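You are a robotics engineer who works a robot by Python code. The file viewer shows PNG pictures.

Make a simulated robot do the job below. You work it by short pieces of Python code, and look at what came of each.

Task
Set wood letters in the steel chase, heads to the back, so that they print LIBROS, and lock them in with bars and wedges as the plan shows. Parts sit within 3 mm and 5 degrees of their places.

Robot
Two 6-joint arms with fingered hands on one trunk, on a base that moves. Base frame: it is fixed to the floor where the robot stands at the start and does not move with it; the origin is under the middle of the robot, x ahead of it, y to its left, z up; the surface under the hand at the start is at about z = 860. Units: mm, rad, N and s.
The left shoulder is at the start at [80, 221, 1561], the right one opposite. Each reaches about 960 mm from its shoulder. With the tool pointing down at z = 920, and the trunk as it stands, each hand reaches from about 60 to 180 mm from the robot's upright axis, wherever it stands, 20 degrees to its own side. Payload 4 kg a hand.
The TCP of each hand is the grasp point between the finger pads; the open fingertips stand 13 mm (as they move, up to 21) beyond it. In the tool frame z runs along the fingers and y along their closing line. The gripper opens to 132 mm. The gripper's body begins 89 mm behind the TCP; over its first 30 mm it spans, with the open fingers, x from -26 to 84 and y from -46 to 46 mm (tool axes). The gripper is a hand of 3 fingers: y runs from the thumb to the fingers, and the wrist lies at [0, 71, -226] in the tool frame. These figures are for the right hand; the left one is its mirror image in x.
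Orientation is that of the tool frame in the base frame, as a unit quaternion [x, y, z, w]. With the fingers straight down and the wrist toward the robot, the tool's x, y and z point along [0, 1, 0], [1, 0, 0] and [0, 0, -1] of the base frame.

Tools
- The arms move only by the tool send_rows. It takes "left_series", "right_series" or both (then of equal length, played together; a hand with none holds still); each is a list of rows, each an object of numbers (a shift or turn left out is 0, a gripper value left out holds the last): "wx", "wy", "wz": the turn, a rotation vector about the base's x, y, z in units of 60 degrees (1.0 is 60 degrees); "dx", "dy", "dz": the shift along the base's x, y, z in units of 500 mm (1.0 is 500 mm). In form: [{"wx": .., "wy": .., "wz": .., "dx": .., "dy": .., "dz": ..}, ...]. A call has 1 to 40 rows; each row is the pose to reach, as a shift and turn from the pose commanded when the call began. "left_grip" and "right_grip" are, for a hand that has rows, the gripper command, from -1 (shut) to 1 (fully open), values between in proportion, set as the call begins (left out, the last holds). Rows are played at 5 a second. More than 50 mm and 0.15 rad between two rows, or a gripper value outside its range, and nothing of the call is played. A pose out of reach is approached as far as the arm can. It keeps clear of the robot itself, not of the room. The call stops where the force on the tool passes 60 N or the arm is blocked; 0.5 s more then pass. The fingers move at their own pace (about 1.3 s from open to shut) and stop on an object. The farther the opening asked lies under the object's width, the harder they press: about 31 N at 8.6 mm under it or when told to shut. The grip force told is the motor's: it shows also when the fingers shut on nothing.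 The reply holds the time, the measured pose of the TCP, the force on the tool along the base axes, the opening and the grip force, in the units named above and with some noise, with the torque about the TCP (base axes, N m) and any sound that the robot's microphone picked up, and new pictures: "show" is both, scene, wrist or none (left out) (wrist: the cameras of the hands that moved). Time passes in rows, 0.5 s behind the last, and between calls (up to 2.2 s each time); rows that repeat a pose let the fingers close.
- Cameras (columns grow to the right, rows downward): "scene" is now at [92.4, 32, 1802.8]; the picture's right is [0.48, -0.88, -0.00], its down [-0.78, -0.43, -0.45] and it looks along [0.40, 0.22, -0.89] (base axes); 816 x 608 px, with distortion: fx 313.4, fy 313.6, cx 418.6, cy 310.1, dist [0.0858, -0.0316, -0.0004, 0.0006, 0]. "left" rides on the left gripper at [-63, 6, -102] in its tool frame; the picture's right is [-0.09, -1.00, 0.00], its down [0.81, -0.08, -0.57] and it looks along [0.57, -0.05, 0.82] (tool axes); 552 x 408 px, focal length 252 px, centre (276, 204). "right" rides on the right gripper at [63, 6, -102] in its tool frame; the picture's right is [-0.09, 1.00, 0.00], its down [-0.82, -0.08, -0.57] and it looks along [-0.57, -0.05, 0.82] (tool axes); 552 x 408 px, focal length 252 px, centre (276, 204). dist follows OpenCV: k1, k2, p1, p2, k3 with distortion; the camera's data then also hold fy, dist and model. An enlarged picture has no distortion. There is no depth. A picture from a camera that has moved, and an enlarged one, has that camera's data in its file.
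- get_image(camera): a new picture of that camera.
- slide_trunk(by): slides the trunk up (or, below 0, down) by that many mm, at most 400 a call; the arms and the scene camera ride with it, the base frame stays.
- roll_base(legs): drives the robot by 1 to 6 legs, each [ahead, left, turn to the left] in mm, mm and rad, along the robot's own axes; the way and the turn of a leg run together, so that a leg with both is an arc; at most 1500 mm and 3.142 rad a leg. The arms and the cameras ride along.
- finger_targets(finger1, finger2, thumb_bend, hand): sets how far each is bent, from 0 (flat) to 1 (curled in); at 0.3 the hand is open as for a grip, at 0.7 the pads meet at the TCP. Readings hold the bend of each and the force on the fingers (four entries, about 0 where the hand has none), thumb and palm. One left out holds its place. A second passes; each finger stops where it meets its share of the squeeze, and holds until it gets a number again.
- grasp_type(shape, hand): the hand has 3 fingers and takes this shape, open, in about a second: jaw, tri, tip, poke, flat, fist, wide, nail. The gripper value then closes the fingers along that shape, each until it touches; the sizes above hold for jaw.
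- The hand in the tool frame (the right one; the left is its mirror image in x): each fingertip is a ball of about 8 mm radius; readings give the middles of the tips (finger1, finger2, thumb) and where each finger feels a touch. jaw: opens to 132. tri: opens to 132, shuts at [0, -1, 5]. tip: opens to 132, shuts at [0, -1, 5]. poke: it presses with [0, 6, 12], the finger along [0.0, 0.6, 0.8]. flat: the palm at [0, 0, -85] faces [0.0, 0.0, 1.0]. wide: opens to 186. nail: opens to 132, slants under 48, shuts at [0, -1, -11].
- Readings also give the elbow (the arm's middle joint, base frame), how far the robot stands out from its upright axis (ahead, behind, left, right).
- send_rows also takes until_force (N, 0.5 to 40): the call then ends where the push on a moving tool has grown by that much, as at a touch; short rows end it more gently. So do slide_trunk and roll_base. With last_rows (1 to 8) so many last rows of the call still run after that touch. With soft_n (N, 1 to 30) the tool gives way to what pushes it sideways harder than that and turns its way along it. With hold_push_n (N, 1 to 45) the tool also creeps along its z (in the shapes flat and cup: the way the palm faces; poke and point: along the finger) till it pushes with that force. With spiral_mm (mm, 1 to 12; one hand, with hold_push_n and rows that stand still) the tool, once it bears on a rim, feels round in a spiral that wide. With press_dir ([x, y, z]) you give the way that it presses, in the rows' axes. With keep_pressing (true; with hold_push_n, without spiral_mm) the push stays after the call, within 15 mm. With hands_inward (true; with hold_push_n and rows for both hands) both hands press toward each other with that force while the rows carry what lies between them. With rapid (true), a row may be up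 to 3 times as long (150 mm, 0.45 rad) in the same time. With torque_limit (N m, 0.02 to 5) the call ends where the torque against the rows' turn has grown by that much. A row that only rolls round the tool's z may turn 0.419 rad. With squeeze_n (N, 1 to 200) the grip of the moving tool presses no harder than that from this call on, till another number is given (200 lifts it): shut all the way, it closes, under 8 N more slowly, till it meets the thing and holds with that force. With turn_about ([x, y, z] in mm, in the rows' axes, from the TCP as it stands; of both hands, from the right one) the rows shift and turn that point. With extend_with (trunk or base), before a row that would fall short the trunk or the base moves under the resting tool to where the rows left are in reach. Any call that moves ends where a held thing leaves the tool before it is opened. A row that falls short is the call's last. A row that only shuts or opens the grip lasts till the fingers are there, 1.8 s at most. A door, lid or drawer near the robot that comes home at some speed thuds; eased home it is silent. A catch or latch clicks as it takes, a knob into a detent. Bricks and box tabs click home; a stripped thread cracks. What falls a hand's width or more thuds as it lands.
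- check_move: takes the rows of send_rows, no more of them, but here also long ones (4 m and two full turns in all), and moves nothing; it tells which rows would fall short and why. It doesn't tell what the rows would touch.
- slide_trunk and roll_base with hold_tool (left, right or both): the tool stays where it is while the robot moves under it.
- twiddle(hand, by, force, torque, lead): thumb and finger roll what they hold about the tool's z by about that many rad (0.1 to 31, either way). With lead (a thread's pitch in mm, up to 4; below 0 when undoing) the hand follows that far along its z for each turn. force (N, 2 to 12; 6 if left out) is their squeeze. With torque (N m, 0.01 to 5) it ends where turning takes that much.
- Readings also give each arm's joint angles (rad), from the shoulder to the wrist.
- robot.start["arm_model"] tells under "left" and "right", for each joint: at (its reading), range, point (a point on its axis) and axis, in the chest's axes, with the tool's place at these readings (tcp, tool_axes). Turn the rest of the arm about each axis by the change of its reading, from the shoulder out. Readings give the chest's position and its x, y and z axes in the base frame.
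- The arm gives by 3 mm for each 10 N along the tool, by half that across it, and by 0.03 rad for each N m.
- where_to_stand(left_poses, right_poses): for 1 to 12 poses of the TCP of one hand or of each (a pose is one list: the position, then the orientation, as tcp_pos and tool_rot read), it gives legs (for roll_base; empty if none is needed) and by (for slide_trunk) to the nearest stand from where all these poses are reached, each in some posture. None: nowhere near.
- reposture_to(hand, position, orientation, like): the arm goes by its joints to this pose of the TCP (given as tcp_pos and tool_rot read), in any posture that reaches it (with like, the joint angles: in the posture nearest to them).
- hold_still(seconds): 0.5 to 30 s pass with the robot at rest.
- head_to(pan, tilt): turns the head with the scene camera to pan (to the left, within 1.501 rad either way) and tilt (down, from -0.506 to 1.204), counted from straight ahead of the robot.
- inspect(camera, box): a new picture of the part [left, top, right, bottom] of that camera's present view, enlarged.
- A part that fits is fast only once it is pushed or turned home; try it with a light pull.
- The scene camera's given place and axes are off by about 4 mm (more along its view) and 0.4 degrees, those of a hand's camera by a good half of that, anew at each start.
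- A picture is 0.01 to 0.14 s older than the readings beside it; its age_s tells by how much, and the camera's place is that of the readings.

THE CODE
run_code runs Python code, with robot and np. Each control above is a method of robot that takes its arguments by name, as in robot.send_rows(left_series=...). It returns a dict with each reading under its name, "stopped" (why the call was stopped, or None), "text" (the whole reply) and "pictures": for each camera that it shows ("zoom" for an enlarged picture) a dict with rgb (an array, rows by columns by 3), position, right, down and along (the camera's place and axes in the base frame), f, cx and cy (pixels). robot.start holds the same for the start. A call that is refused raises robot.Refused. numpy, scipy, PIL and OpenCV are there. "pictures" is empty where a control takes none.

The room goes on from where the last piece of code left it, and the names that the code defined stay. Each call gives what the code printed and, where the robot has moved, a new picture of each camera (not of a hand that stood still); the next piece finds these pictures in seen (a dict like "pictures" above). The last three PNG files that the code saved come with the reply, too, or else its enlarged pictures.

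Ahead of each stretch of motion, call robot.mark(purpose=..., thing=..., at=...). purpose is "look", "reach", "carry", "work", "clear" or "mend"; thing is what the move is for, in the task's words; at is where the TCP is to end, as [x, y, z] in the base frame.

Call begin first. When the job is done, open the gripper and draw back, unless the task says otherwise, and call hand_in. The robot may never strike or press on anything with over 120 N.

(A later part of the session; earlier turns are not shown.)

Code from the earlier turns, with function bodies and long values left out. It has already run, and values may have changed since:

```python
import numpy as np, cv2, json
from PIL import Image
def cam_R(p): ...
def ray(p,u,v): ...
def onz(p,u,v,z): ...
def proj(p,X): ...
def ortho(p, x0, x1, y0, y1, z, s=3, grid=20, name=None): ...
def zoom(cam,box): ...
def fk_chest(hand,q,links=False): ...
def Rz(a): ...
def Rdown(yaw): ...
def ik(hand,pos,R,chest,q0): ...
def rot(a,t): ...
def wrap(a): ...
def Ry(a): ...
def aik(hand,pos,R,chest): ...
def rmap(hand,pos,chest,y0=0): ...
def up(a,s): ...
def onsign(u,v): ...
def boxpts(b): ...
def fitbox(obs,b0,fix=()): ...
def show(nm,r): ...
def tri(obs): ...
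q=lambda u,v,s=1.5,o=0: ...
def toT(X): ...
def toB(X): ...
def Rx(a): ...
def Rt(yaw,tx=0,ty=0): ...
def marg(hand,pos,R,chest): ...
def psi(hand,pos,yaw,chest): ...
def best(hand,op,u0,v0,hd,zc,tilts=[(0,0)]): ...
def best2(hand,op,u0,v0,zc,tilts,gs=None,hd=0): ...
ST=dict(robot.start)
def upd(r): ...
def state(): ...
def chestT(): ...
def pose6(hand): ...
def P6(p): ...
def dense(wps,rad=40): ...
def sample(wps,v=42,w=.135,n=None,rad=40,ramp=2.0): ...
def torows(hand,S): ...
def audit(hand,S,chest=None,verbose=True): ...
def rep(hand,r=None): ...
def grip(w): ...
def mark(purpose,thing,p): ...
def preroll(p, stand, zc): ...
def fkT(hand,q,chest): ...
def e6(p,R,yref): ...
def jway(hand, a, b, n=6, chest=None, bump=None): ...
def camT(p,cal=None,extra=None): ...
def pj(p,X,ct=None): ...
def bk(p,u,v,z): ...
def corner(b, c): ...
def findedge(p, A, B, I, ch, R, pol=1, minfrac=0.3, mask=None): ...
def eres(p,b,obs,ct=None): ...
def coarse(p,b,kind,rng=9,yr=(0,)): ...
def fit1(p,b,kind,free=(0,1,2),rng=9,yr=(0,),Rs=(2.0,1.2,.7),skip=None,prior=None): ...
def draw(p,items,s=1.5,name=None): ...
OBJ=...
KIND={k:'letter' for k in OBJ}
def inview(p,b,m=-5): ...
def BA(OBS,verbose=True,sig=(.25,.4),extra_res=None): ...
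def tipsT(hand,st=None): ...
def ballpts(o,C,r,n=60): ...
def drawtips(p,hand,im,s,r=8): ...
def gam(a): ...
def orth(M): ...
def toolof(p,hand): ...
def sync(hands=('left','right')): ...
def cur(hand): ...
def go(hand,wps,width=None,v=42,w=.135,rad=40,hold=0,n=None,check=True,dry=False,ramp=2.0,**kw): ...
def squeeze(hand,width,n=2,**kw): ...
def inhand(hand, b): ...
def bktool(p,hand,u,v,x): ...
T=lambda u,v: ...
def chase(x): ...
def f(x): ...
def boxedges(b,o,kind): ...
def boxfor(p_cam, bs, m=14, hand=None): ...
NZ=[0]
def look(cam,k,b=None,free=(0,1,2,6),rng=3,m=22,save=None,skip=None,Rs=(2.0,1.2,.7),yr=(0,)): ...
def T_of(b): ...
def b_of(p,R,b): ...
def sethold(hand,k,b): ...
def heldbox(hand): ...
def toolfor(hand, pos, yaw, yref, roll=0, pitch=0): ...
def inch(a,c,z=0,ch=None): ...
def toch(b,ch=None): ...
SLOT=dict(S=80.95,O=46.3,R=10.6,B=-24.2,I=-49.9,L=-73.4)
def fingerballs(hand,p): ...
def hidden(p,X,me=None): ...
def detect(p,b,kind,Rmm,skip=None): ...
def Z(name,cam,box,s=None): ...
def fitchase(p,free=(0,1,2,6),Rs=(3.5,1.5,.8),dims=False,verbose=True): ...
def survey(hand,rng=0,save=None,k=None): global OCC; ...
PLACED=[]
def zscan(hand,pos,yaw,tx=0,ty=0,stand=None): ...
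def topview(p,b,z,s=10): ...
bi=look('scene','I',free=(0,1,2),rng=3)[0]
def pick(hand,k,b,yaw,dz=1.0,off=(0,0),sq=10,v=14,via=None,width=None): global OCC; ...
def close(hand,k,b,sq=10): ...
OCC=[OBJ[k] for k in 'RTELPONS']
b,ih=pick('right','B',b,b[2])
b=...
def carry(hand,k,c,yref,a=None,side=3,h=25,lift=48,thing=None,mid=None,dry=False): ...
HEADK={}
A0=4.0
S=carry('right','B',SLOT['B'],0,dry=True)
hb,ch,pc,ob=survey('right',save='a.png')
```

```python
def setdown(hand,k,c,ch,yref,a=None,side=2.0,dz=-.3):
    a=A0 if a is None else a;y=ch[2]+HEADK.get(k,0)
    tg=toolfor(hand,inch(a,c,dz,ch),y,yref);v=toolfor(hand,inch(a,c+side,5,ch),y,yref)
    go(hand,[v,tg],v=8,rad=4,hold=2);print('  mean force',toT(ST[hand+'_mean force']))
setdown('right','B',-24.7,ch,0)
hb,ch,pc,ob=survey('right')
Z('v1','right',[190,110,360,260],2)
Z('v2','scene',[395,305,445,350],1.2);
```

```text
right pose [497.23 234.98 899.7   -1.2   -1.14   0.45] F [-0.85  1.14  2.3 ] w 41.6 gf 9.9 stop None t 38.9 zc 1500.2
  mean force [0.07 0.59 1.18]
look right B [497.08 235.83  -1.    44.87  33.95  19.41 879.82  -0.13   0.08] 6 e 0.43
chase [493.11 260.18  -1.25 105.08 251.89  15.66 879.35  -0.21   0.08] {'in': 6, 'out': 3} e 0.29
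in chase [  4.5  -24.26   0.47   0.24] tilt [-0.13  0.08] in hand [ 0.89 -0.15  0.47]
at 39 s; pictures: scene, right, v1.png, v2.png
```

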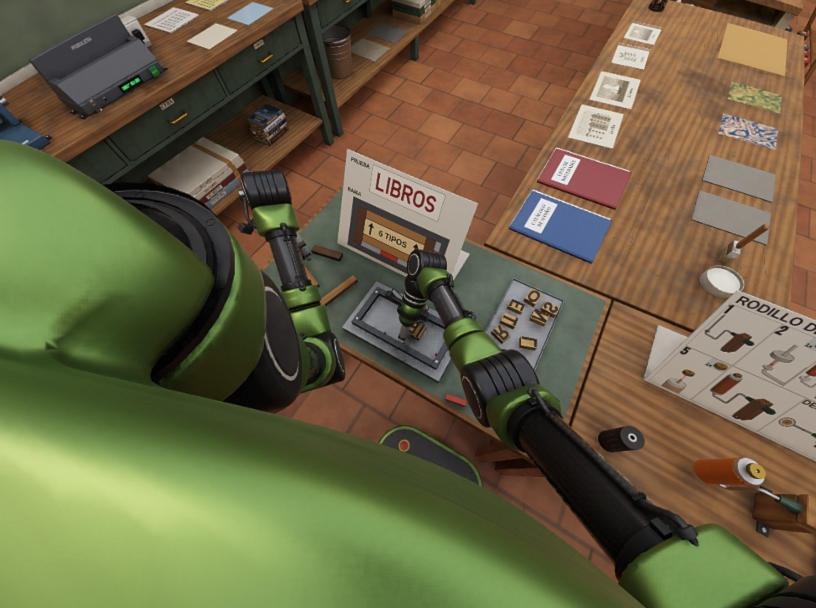

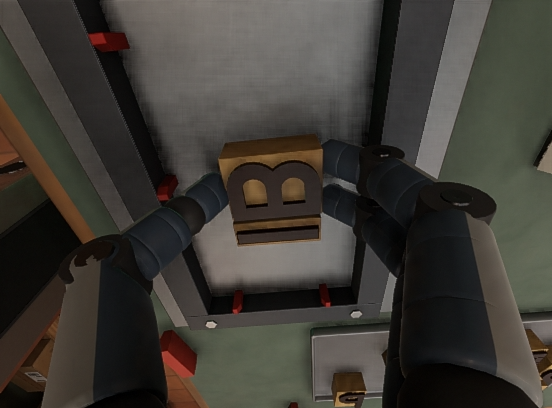

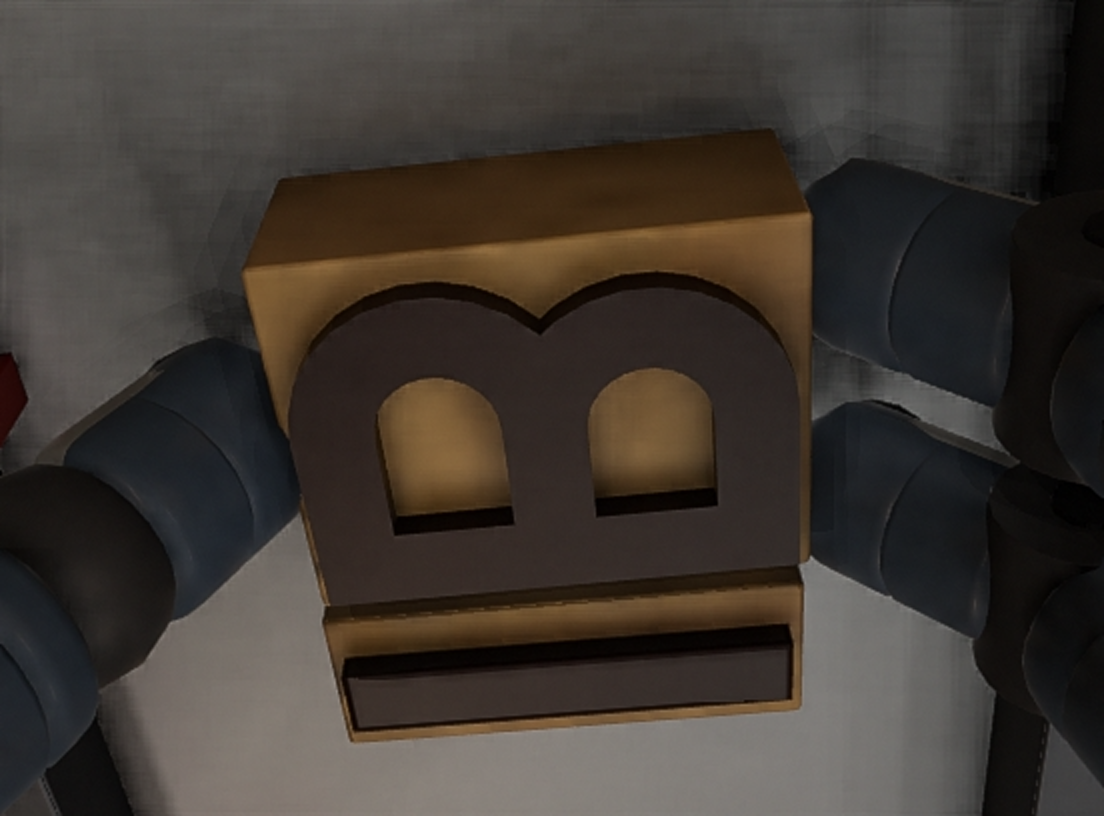

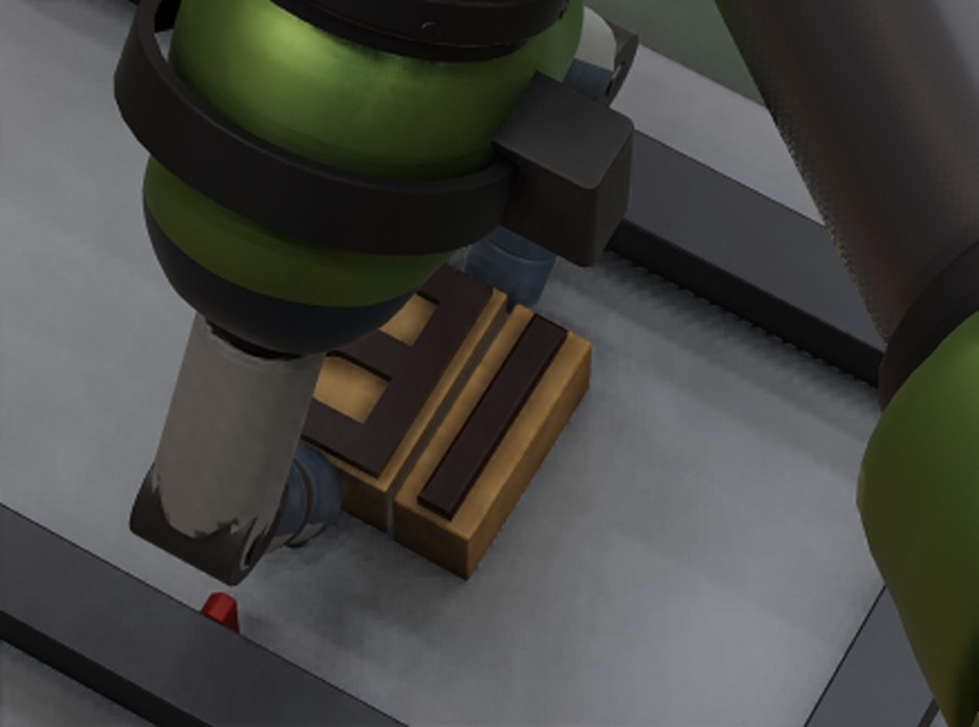

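```python
def record(k,hb,ch):
    t=toch(hb,ch);b=np.array(hb[:7]);b[:2]=inch(t[0],t[1])[:2];b[6]=OBJ['in'][6];b[2]=hb[2]-ch[2]+OBJ['in'][2];OBJ[k]=b
    if k not in PLACED: PLACED.append(k)
record('B',hb,ch)
mark('clear','letter B',pose6('right')+[0,0,45,0,0,0])
squeeze('right',52,n=1)
r=upd(robot.slide_trunk(by=45));sync();rep('right')
b=OBJ['L'];tg=np.array([b[0],b[1],925,b[2],0,0])
S=go('right',[(560,80,950,50,-6,-3),tg+[0,0,12,0,0,0],tg],dry=True,rad=60,ramp=3)
```

```text
right pose [496.89 233.88 899.26  -1.14  -1.08   0.49] F [ 0.41 -0.41 -0.1 ] w 51.2 gf 0.0 stop None t 40.1 zc 1500.1
  tips [[11.9, 35.1, 6.2], [-11.7, 33.7, 5.1], [-0.3, -33.5, 4.1]] forces [0.0, 0.0, 0.0, 0.0, 0.0, 0.0]
right pose [497.73 235.28 943.39  -1.27  -1.15   0.47] F [-0.07 -0.7  -1.1 ] w 51.0 gf 0.1 stop None t 41.4 zc 1543.9
right 18 rows; margins [ 0.2   0.15  0.08  0.   -0.06 -0.1  -0.13 -0.14 -0.13 -0.1  -0.06 -0.    0.06  0.14  0.22  0.3   0.36  0.38] 
  max dq [0.03 0.04 0.   0.07 0.11 0.09 0.19] q end [-0.42  0.28  0.    1.28 -0.7  -1.63 -1.47]
min margin -0.14 right hand would fall short: row 5, 6, 7, 8, 9, 10, 11, 12, 13, 14, 15, 16, 17, 18 (row 5: joint 5 at its end (1 is at the shoulder); short by 21.0 mm and 0.105 rad; another posture of the arm reaches the last pose; with extend_with the robot looks for a place from which the rows are in reach)
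at 41 s; pictures: scene, right, left
```

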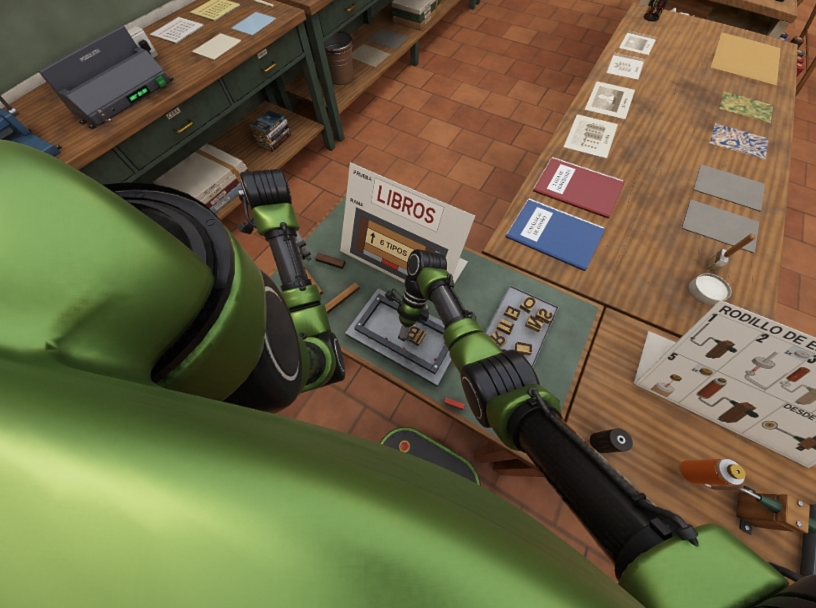

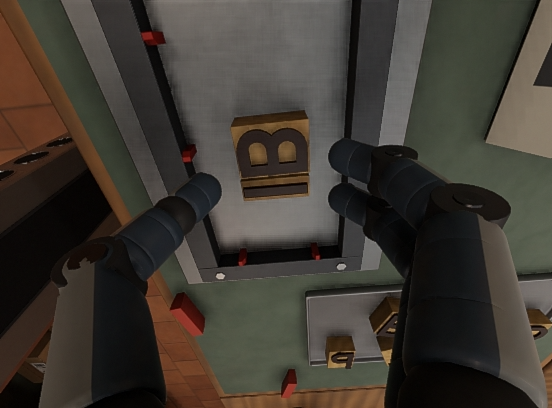

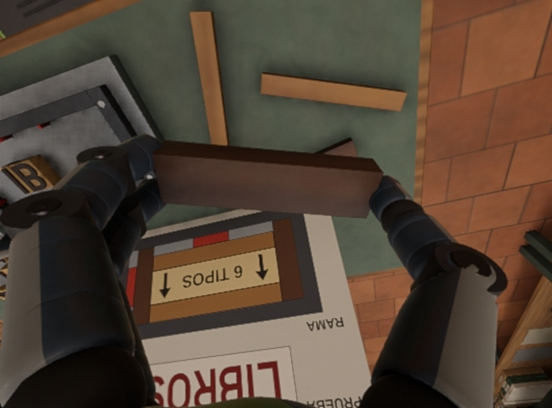

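```python
def bestmid(hand,pre,mid,post,want=.1,rad=60,chest=None):
    res=[]
    for tx in (0,-5,-10,-15,-20,-25):
        for ty in (-12,-6,0,6,12):
            m=P6(mid).copy();m[4]+=tx;m[5]+=ty
            S=sample([pose6(hand)]+pre+[m]+post,rad=rad,ramp=3);ms=audit(hand,S,chest,verbose=False)[0][1:-2]
            res.append((min(ms.min(),want)-.0005*np.hypot(tx,ty),ms.min(),m))
    res.sort(key=lambda x:-x[0]);print('mid',res[0][2],'margin %.2f'%res[0][1]);return res[0][2]
m=bestmid('right',[],(570,100,945,42),[tg+[0,0,10,0,0,0],tg],rad=120)
mark('reach','letter L',(b[0],b[1],885))
go('right',[m,tg+[0,0,10,0,0,0],tg],rad=120,ramp=3,hold=1,width=55)
OCC=[OBJ[k] for k in 'RTEPONS']
b,obs,e,p=look('right','L',m=50,save='a.png');print(inhand('right',b))
def row_scene(ks,save=None):
    global OCC
    OCC=[OBJ[k] for k in ks];NZ[0]+=1;p=Z('k%d'%NZ[0],'scene',boxfor('scene',[OBJ['out']],4))
    ch,ob,tw=fitchase(p,free=(0,1,2));it=[(tw[k],ob[k]) for k in tw];out={}
    for k in ks:
        p2=Z('tmp','scene',boxfor('scene',[OBJ[k]],10));b=np.array(OBJ[k]);b[:2]+=ch[:2]-OBJ['in'][:2]
        b2,obs,e=fit1(p2,b,KIND[k],rng=0,Rs=(1.2,.8,.6));out[k]=toch(b2,ch);print(' ',k,out[k][[0,1,3]],len(obs),'e %.2f'%e);it.append((b2,None))
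    if save: Image.fromarray(gam(draw(p,it,1.6))).save(save)
    return out
row_scene(['B','I'],'b.png');
```

```text
mid [570. 100. 945.  42. -25.   0.] margin 0.02
min margin 0.02 every row is in reach
right pose [623.11 -78.95 925.85 107.78  -0.22   0.3 ] F [ 0.07  0.29 -0.2 ] w 54.4 gf 0.1 stop None t 45.8 zc 1544.7
look right L [624.51 -78.07 107.65  44.87  29.74  19.41 863.83] 7 e 0.29
(array([-1.83,  0.25, 42.59]), array([-0.,  1.,  0.]), array([ 0.01,  0.  , -1.  ]))
chase [492.15 260.83  -1.17 105.08 251.89  15.66 879.     0.     0.  ] {'in': 6, 'out': 4} e 0.19
  B [  4.59 -23.94   0.3 ] 6 e 0.56
  I [  3.99 -50.59  -0.45] 7 e 0.34
at 46 s; pictures: scene, right, a.png, b.png
```

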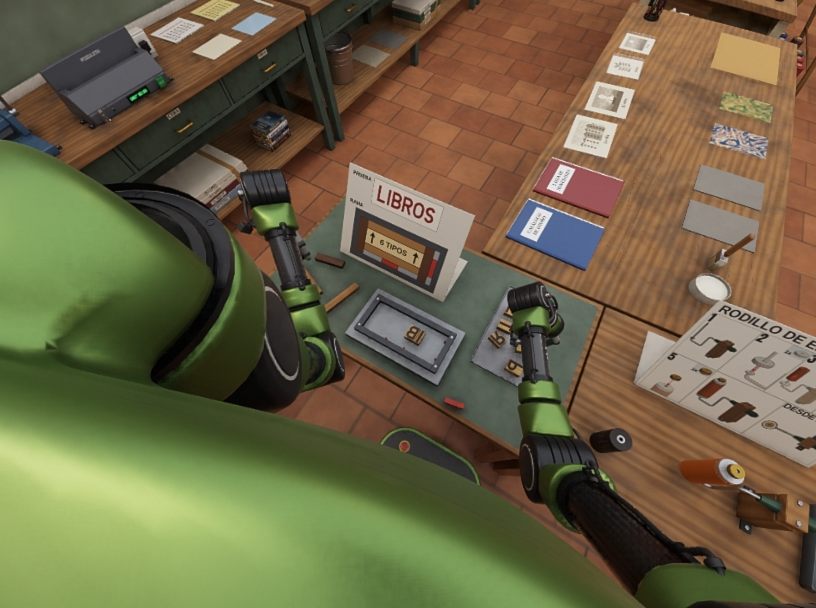

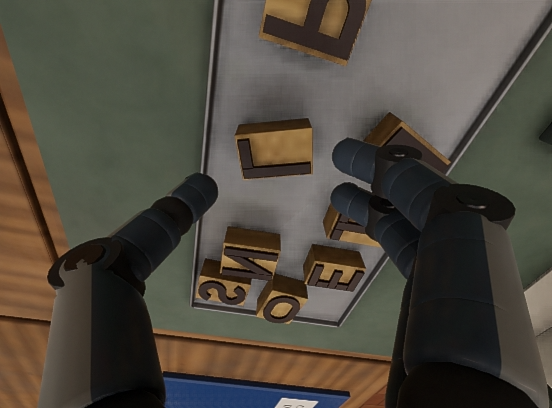

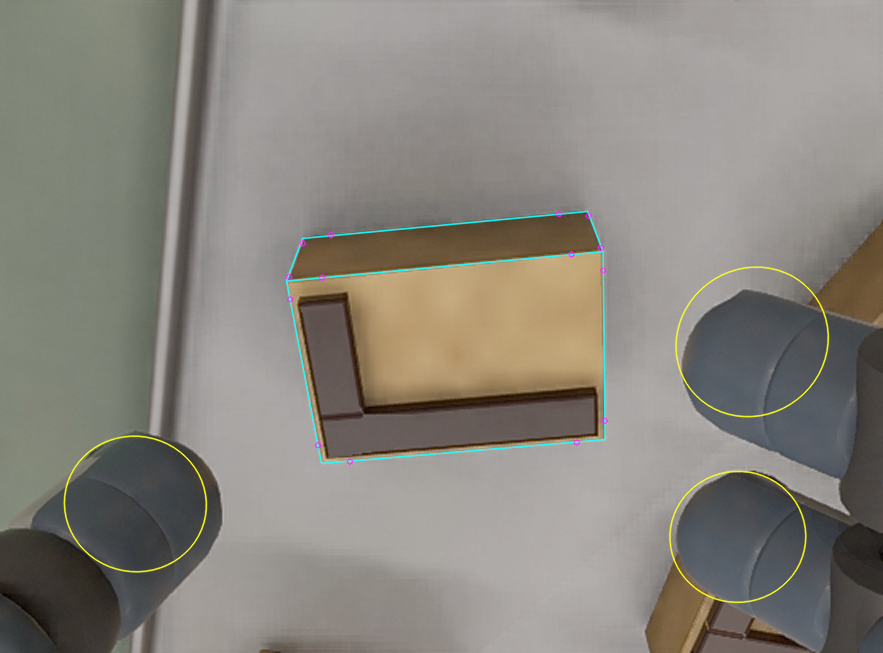

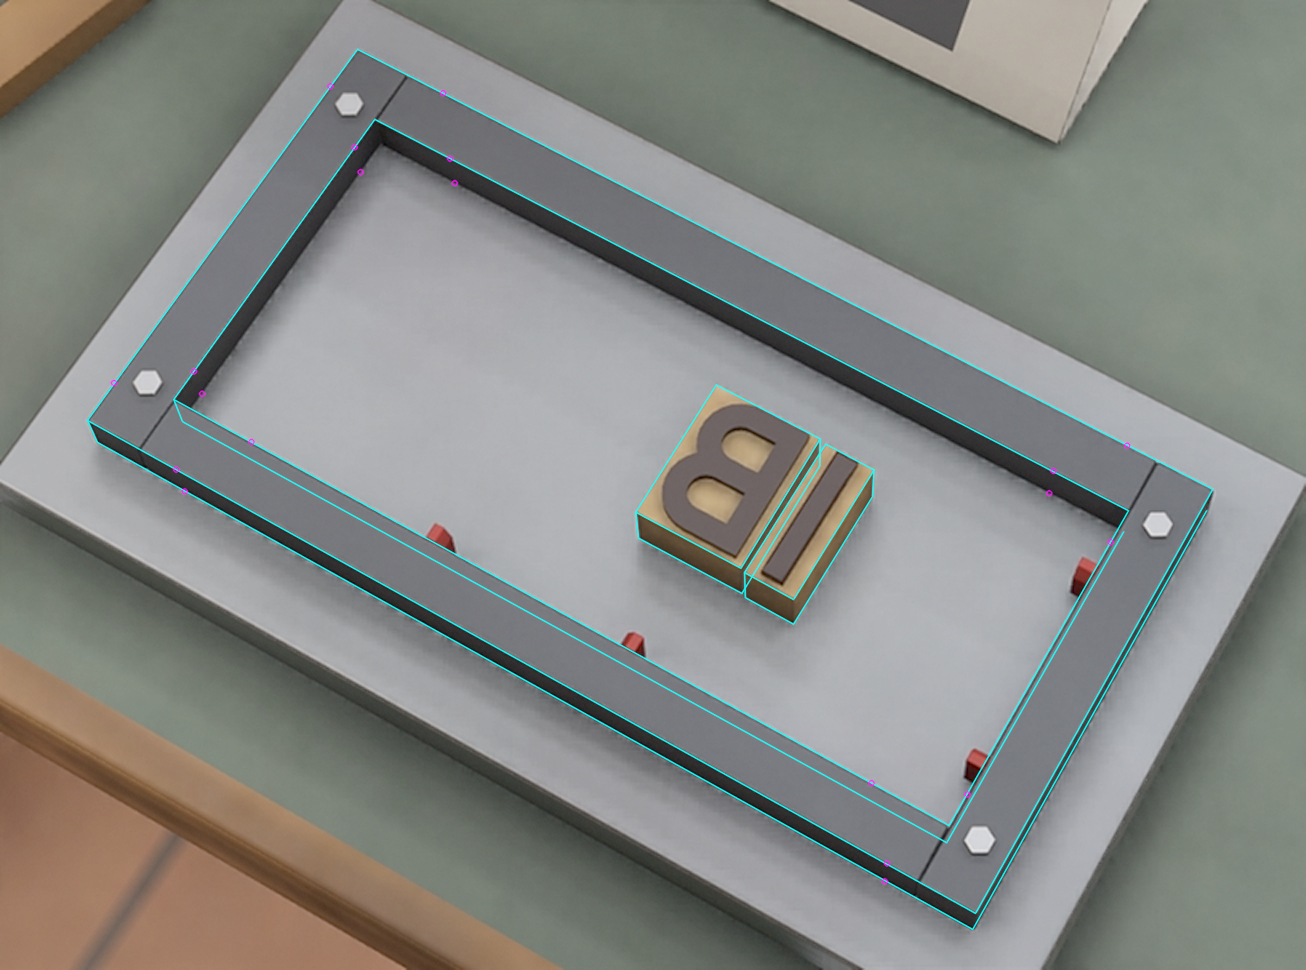

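```python
OCC=[OBJ[k] for k in 'RTEPONS']
mark('reach','letter L',(b[0],b[1],885))
b,ih=pick('right','L',b,b[2],width=51,dz=0.8,off=(0,-.3))
if abs(ih[0][0])<2 and abs(ih[0][1])<2.5 and -2.5<ih[0][2]<2.2: b=close('right','L',b)
```

```text
right pose [624.13 -78.37 884.07 107.24  -0.08  -0.07] F [0.15 0.17 0.6 ] w 51.7 gf 0.0 stop None t 47.1 zc 1544.7
  finger forces [0.0, 0.1, 0.0, 0.0, 0.1, 0.1] 
look right L [624.3  -78.77 107.71  44.87  29.74  19.41 864.17] 7 e 0.51
  before closing (array([-0.04, -0.43,  0.49]), array([0.01, 1.  , 0.  ]), array([-0.,  0., -1.]))
right pose [624.03 -78.79 883.79 107.26  -0.1   -0.09] F [-0.15  0.24 -0.3 ] w 41.5 gf 10.0 stop None t 48.3 zc 1544.7
  tips [[11.6, 29.2, 5.1], [-11.3, 28.8, 4.9], [-0.4, -28.0, 3.3]] forces [4.6, 4.4, 0.0, 0.1, 9.2, 0.0]
  touch [[10.9, 23.2, 5.2], [-11.7, 22.8, 4.5], [0.6, -22.6, 3.6]]
look right L [624.   -78.58 107.93  44.87  29.74  19.41 864.62   0.1    0.46] 6 e 0.28
  held (array([-0.06,  0.36, -0.24]), array([0.01, 1.  , 0.01]), array([-0.  ,  0.01, -1.  ]))
at 48 s; pictures: scene, right, a.png
```

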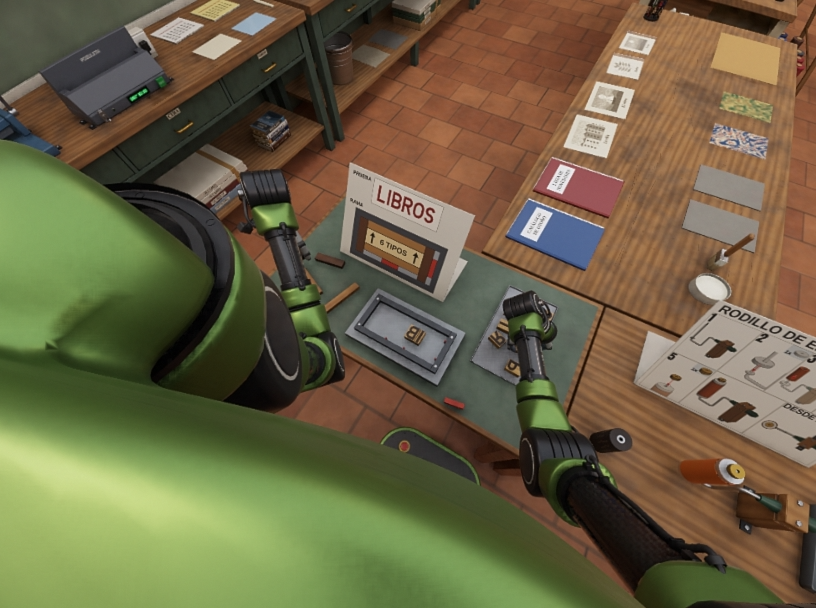

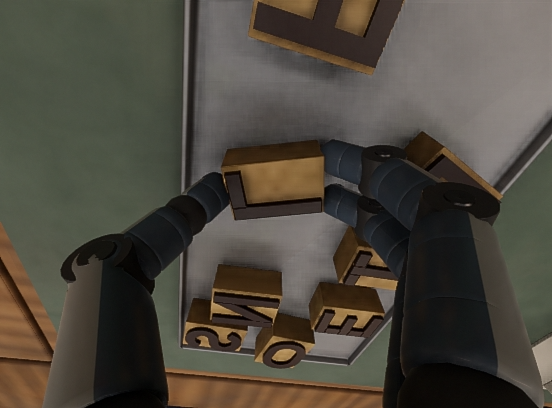

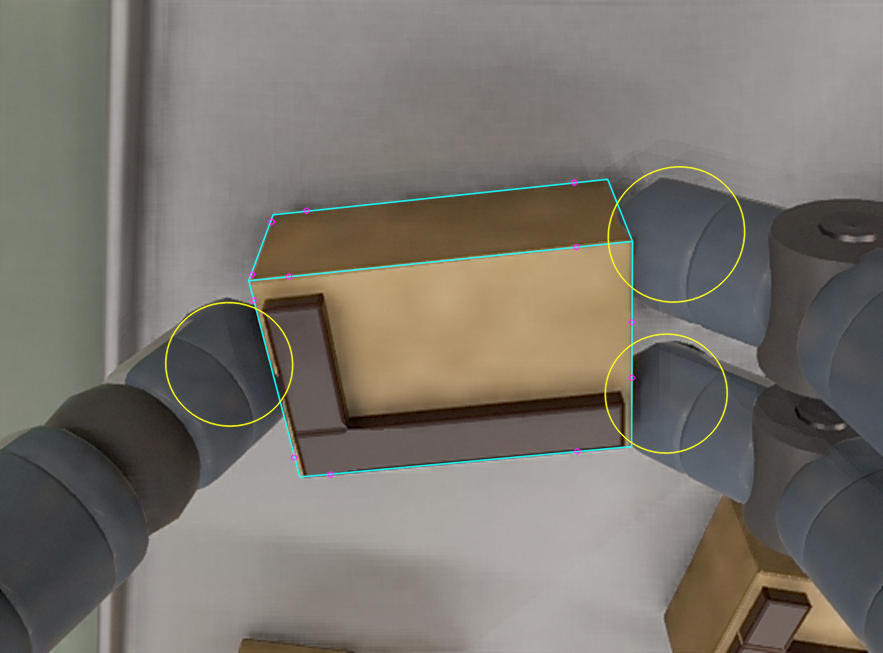

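```python
SLOT['L']=-72.6
tg=toolfor('right',inch(4.7,SLOT['L']-4,25),OBJ['in'][2],0);p0=pose6('right');pre=[p0+[0,0,44,0,0,0]];post=[tg+[0,0,7,0,0,0],tg]
best_=None
for mid in [(590,90,936,42),(610,100,936,45),(600,70,936,50),(570,120,934,35),(620,120,936,40)]:
    m=bestmid('right',pre,mid,post,rad=40,want=.08);ms=audit('right',sample([p0]+pre+[m]+post,rad=40,ramp=3),verbose=False)[0].min()
    sc=min(ms,.07)-.001*np.hypot(m[4],m[5])
    if best_ is None or sc>best_[0]: best_=(sc,m)
m=best_[1];print(m)
S=go('right',pre+[m]+post,dry=True,rad=40,v=38,ramp=3);print(S)
```

```text
mid [590.  90. 936.  42. -25.  12.] margin 0.05
mid [610. 100. 936.  45. -25.  12.] margin 0.06
mid [600.  70. 936.  50. -25.  12.] margin 0.03
mid [570. 120. 934.  35. -25.   0.] margin 0.07
mid [620. 120. 936.  40. -25.   0.] margin 0.08
[620. 120. 936.  40. -25.   0.]
right 20 rows; margins [0.46 0.42 0.32 0.25 0.21 0.17 0.15 0.13 0.13 0.15 0.17 0.17 0.15 0.11 0.09 0.08 0.09 0.1  0.12 0.14] 
  max dq [0.04 0.04 0.   0.07 0.1  0.09 0.17] q end [-0.78  0.56  0.    0.82  0.5  -1.87  0.84]
min margin 0.08 every row is in reach
[[624.03 -78.79 889.81 107.26  -0.1   -0.09]
 [624.03 -78.7  907.87 107.23  -0.12  -0.09]
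 [623.73 -64.09 925.38 102.29  -1.95  -0.09]
 [623.32 -43.72 929.21  95.4   -4.5   -0.08]
 [622.9  -23.34 930.08  88.5   -7.05  -0.07]
 [622.49  -2.96 930.92  81.6   -9.6   -0.06]
 [622.08  17.42 931.76  74.71 -12.15  -0.05]
 [621.67  37.8  932.61  67.81 -14.71  -0.04]
 [621.25  58.18 933.45  60.92 -17.26  -0.03]
 [620.84  78.57 934.29  54.02 -19.81  -0.02]
 [618.72  98.56 935.    46.97 -21.87  -0.01]
 [610.68 116.5  935.21  39.65 -22.1   -0.02]
 [596.64 130.82 934.86  32.56 -20.28  -0.03]
 [578.41 141.31 934.06  26.07 -16.86  -0.06]
 [559.47 151.01 933.18  19.73 -13.16  -0.09]
 [540.53 160.72 932.29  13.38  -9.45  -0.12]
 [521.59 170.42 931.35   7.04  -5.75  -0.14]
 [505.8  178.51 929.99   1.75  -2.66  -0.17]
 [496.32 183.37 927.92  -1.42  -0.8   -0.18]
 [495.1  183.99 923.17  -1.83  -0.56  -0.18]]
at 48 s; pictures: scene
```

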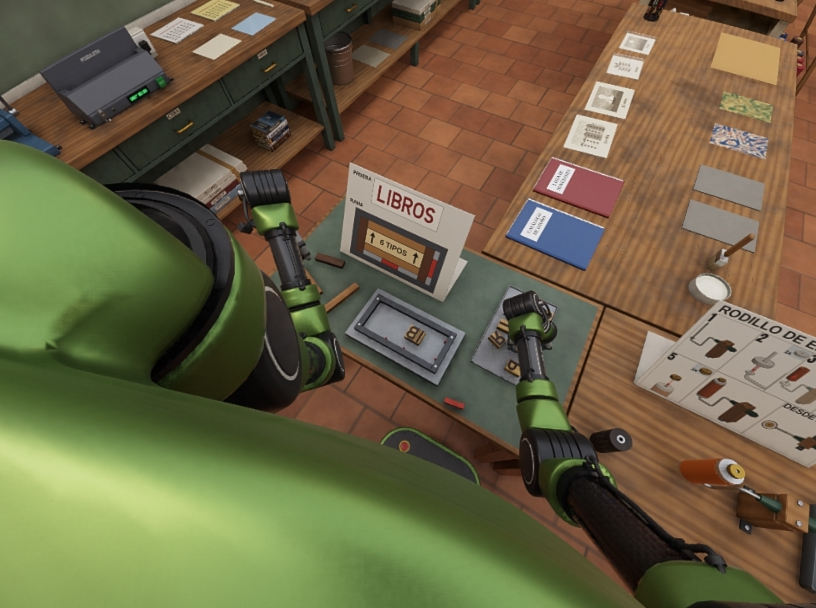

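```python
mark('carry','letter L',tg-[0,-4,25,0,0,0])
go('right',pre+[m]+post,rad=40,v=38,ramp=3,hold=1)
OBJ['B'][:2]=inch(4.6,-24.0)[:2];OBJ['I'][:2]=inch(4.0,-50.6)[:2]
hb,ch,pc,ob=survey('right',save='a.png')
OCC=[hb,OBJ['B']];bi=look('right','I',free=(0,1,2),b=np.r_[OBJ['I'][:2]+ch[:2]-OBJ['in'][:2],OBJ['I'][2:6],ch[6]],rng=0)[0];print('I',toch(bi,ch))
```

```text
right pose [493.41 185.16 924.21  -1.73  -0.21  -0.48] F [ 0.19  0.36 -0.1 ] w 41.5 gf 9.3 stop None t 52.8 zc 1542.8
look right L [493.83 184.83  -0.98  44.87  29.74  19.41 905.17  -1.08   0.24] 6 e 0.73
chase [491.77 260.2   -1.36 105.08 251.89  15.66 879.71   0.02   0.12] {'in': 6, 'out': 3} e 0.69
in chase [  3.86 -75.3   25.46   0.38] tilt [-1.08  0.24] in hand [ 0.04  0.51 -0.36]
look right I [494.58 209.19  -1.58  44.87  15.74  19.41 879.71] 5 e 0.90
I [  4.02 -50.93   0.    -0.22]
at 53 s; pictures: scene, right, a.png
```

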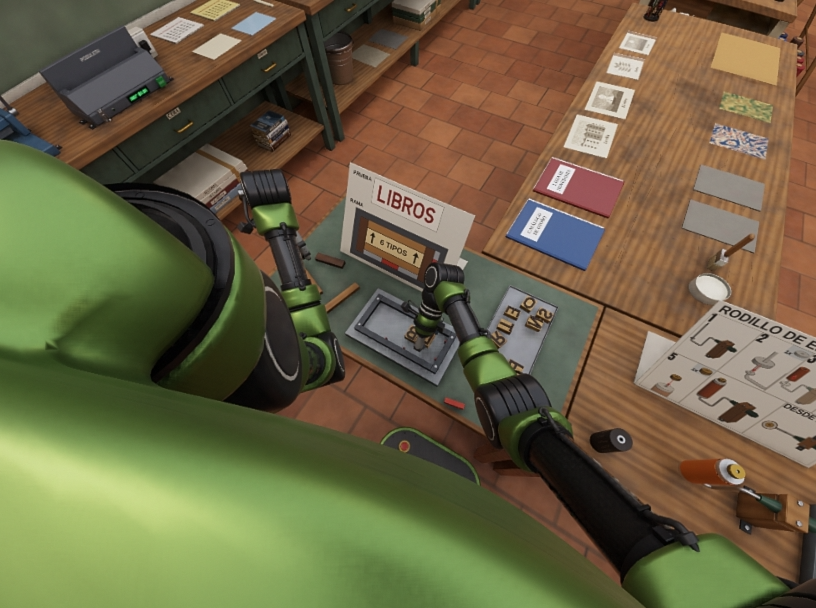

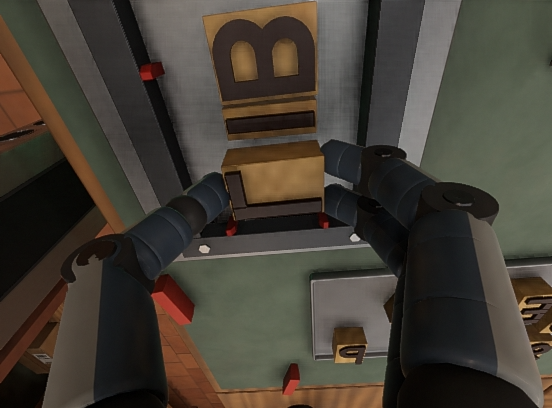

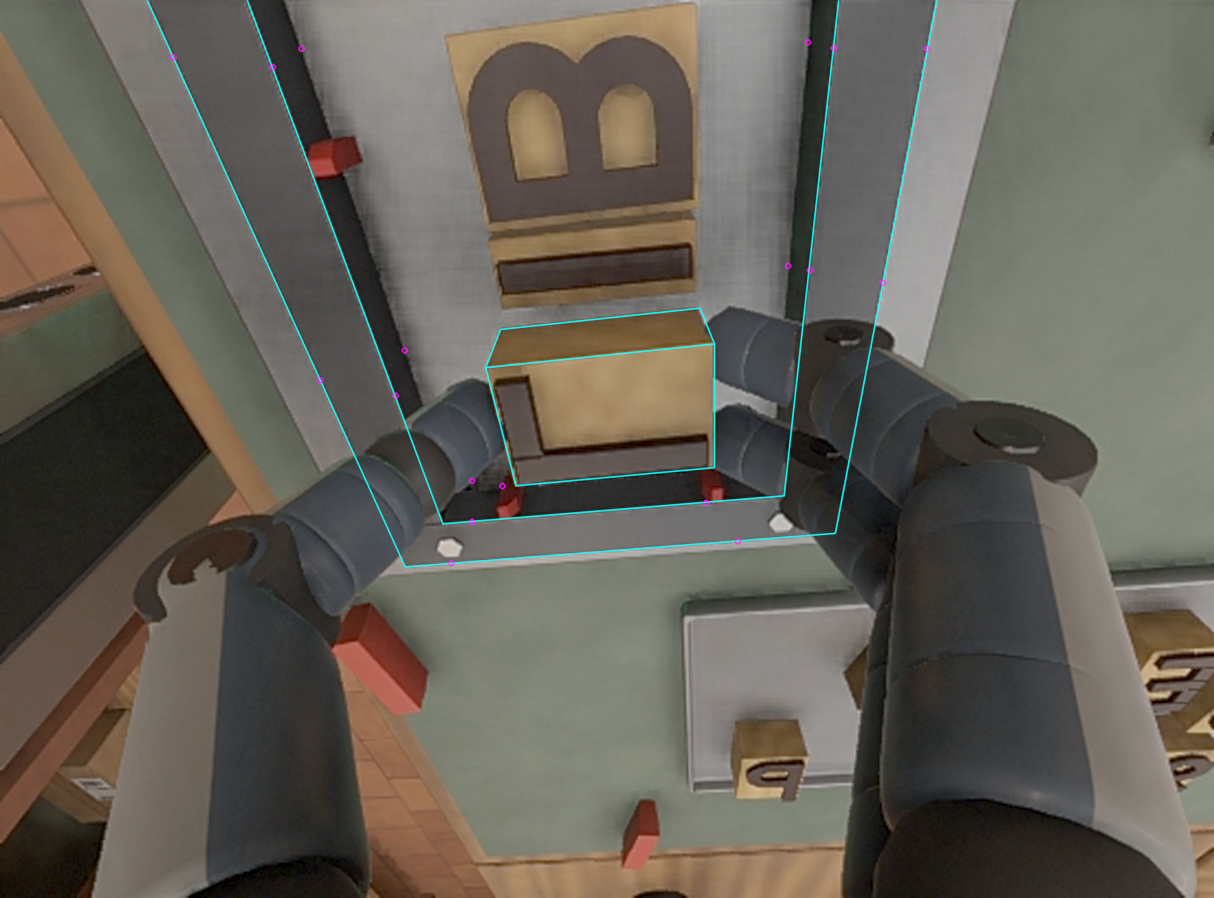

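```python
hb[7]=-.3;sethold('right','L',hb)
setdown('right','L',-72.8,ch,0,a=4.7,side=-4)
hb,ch,pc,ob=survey('right')
Z('v1','right',[170,30,380,240],2);
```

```text
right pose [495.4  186.69 898.89  -2.22  -0.9    0.03] F [-0.87 -1.43  5.1 ] w 41.0 gf 9.8 stop None t 54.4 zc 1544.2
  mean force [-0.05 -1.6   4.47]
look right L [495.74 186.54  -1.59  44.87  29.74  19.41 880.04   0.14  -1.09] 3 e 0.04
HELD FIT POOR
chase [492.39 260.23  -1.21 105.08 251.89  15.66 879.26  -0.06   0.22] {'in': 6, 'out': 3} e 0.30
in chase [  5.21 -73.63   0.58  -0.26] tilt [ 0.2  -0.45] in hand [-0.22  0.51 -0.36]
at 54 s; pictures: scene, right, v1.png
```

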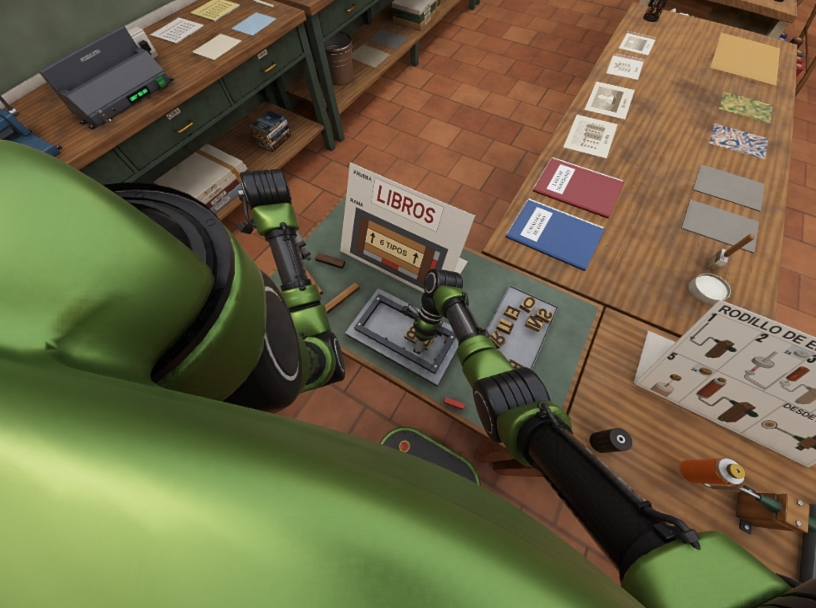

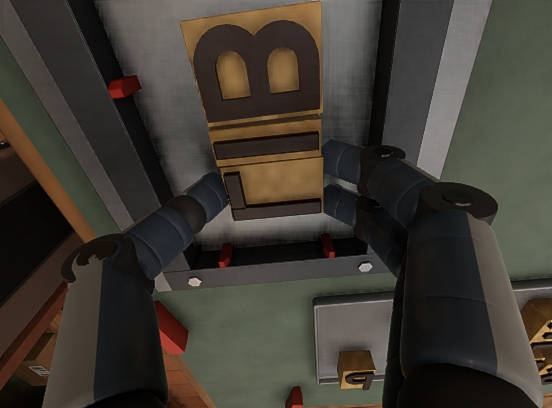

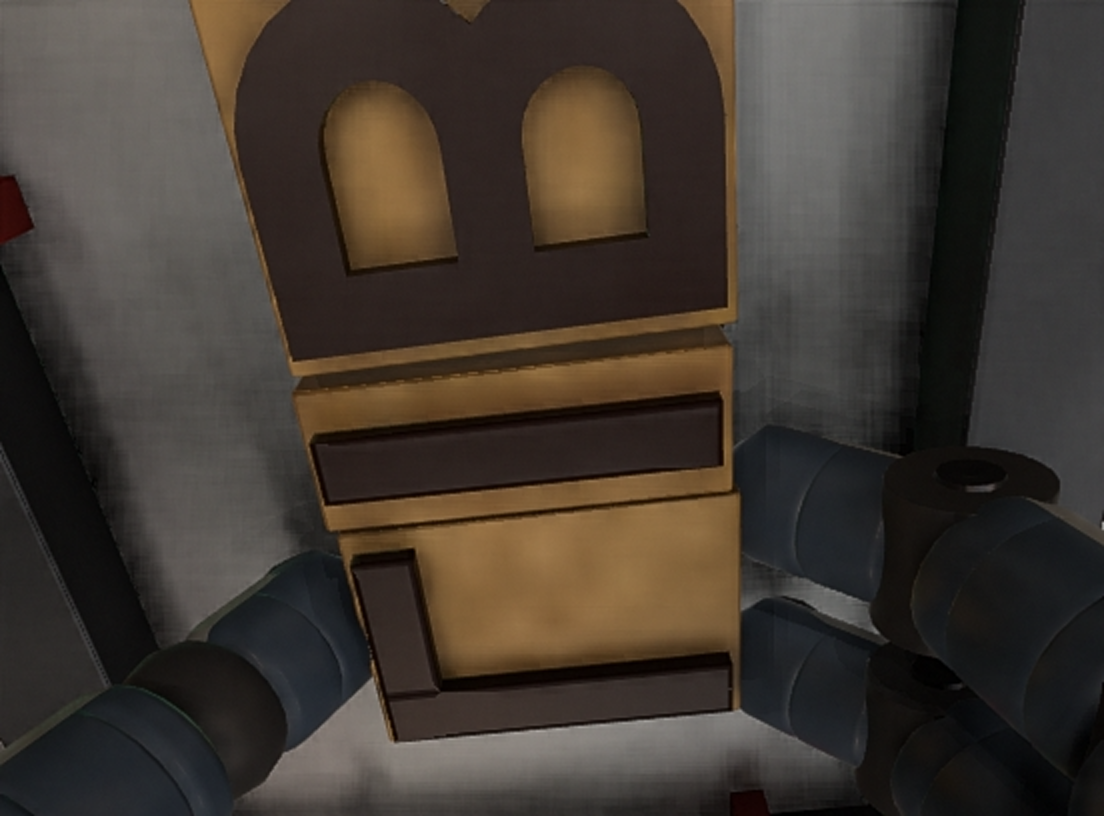

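```python
record('L',hb,ch)
mark('clear','letter L',pose6('right')+[0,0,35,0,0,0])
squeeze('right',51,n=1)
b=OBJ['R'];tg=np.array([b[0],b[1],920,b[2]+180,0,0]);p0=pose6('right');pre=[p0+[0,0,32,0,0,0]];post=[tg+[0,0,6,0,0,0],tg]
best_=None
for mid in [(590,110,932,30),(610,110,932,32),(620,100,932,35),(630,120,932,32)]:
    m=bestmid('right',pre,mid,post,rad=40,want=.08);ms=audit('right',sample([p0]+pre+[m]+post,rad=40,ramp=3),verbose=False)[0].min()
    sc=min(ms,.07)-.001*np.hypot(m[4],m[5])
    if best_ is None or sc>best_[0]: best_=(sc,m)
mark('reach','letter R',(b[0],b[1],885))
go('right',pre+[best_[1]]+post,rad=40,ramp=3,hold=1)
OCC=[OBJ[k] for k in 'TEPONS']
b,obs,e,p=look('right','R',m=50,save='a.png');print(inhand('right',b))
row_scene(['B','I','L']);
```

```text
right pose [495.48 187.7  898.37  -2.27  -0.9    0.04] F [-0.56 -0.58  1.1 ] w 49.4 gf 0.0 stop None t 56.3 zc 1544.9
  tips [[12.8, 32.9, 4.8], [-12.7, 32.8, 4.7], [0.2, -33.9, 3.5]] forces [0.0, 0.0, 0.1, 0.1, 0.0, 0.1]
mid [590. 110. 932.  30. -25. -12.] margin 0.02
mid [610. 110. 932.  32. -25.  -6.] margin 0.03
mid [620. 100. 932.  35. -20.  -6.] margin 0.03
mid [630. 120. 932.  32. -10.   0.] margin 0.03
min margin 0.03 every row is in reach
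right pose [611.87  -1.82 916.72  68.77   0.15   0.27] F [-0.51  0.02 -0.6 ] w 50.1 gf 0.0 stop None t 59.4 zc 1544.9
look right R [ 613.1    -0.69 -111.84   44.87   33.96   19.41  862.49] 7 e 0.32
(array([-0.9 ,  1.6 , 34.81]), array([ 0.01, -1.  ,  0.  ]), array([ 0., -0., -1.]))
chase [492.15 260.81  -1.18 105.08 251.89  15.66 879.     0.     0.  ] {'in': 6, 'out': 4} e 0.18
  B [  4.59 -23.95   0.29] 6 e 0.54
  I [  4.05 -49.91  -0.28] 5 e 0.33
  L [  4.92 -73.11  -0.37] 5 e 0.28
at 59 s; pictures: scene, right, a.png
```

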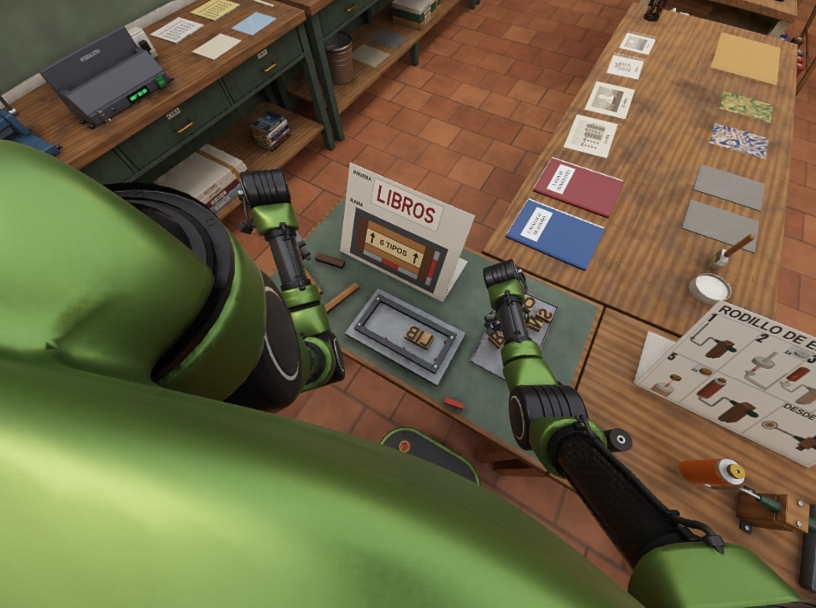

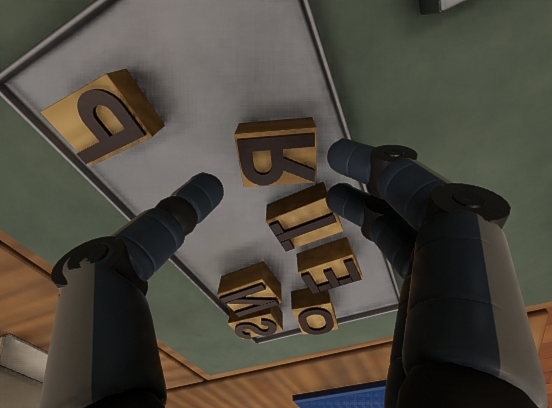

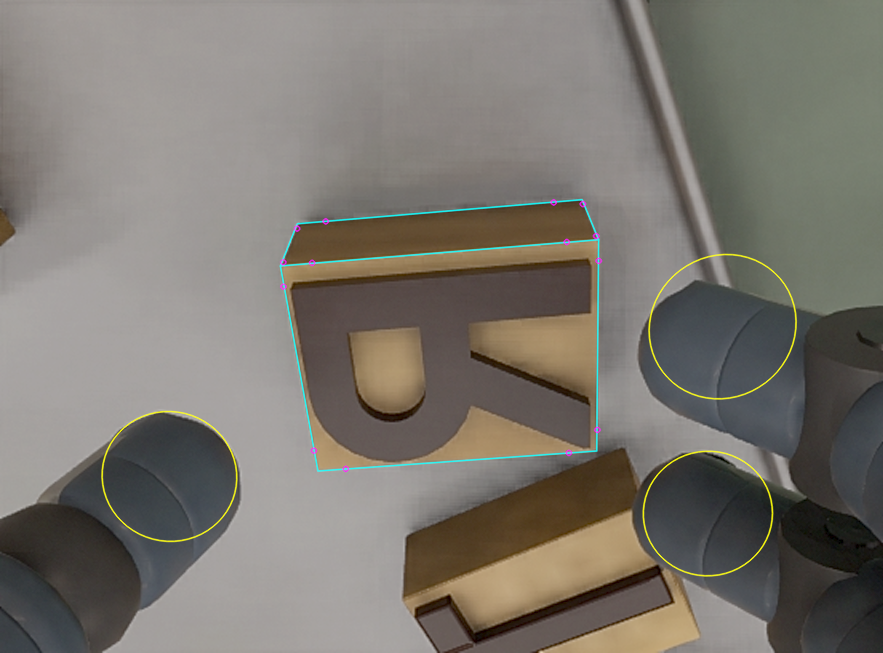

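```python
for k,v in dict(B=(4.6,-23.95),I=(4.05,-50),L=(4.9,-73.1)).items(): OBJ[k][:2]=inch(*v)[:2]
OCC=[OBJ[k] for k in 'TEPONS']
b,ih=pick('right','R',b,b[2]+180,dz=0.5,off=(0,-.4),width=54)
if abs(ih[0][0])<2 and abs(ih[0][1])<2.5 and -2.5<ih[0][2]<2.2: b=close('right','R',b)
```

```text
right pose [613.45  -0.44 883.    68.13  -0.09  -0.19] F [ 0.17 -0.15  0.1 ] w 53.1 gf 0.1 stop None t 61.0 zc 1544.9
  finger forces [0.1, 0.1, 0.0, 0.0, 0.0, 0.0] 
look right R [ 613.15   -1.5  -111.79   44.87   33.96   19.41  863.03] 7 e 0.41
  before closing (array([-0.11, -1.1 ,  0.56]), array([-0., -1., -0.]), array([-0.,  0., -1.]))
right pose [612.72   0.83 883.95  68.17   0.03  -0.14] F [-0.32 -0.02 -1.1 ] w 40.6 gf 10.0 stop None t 62.3 zc 1544.9
  tips [[11.6, 28.4, 5.0], [-12.5, 27.8, 5.1], [0.2, -28.5, 4.4]] forces [4.5, 4.4, 0.1, 0.1, 8.9, 0.1]
  touch [[12.2, 22.7, 5.1], [-12.1, 23.2, 5.3], [0.0, -21.7, 4.3]]
look right R [ 612.56    0.82 -111.47   44.87   33.96   19.41  864.33    0.14    0.01] 6 e 0.29
  held (array([ 0.2 , -0.07,  0.21]), array([-0.01, -1.  ,  0.  ]), array([ 0., -0., -1.]))
at 62 s; pictures: scene, right, a.png
```

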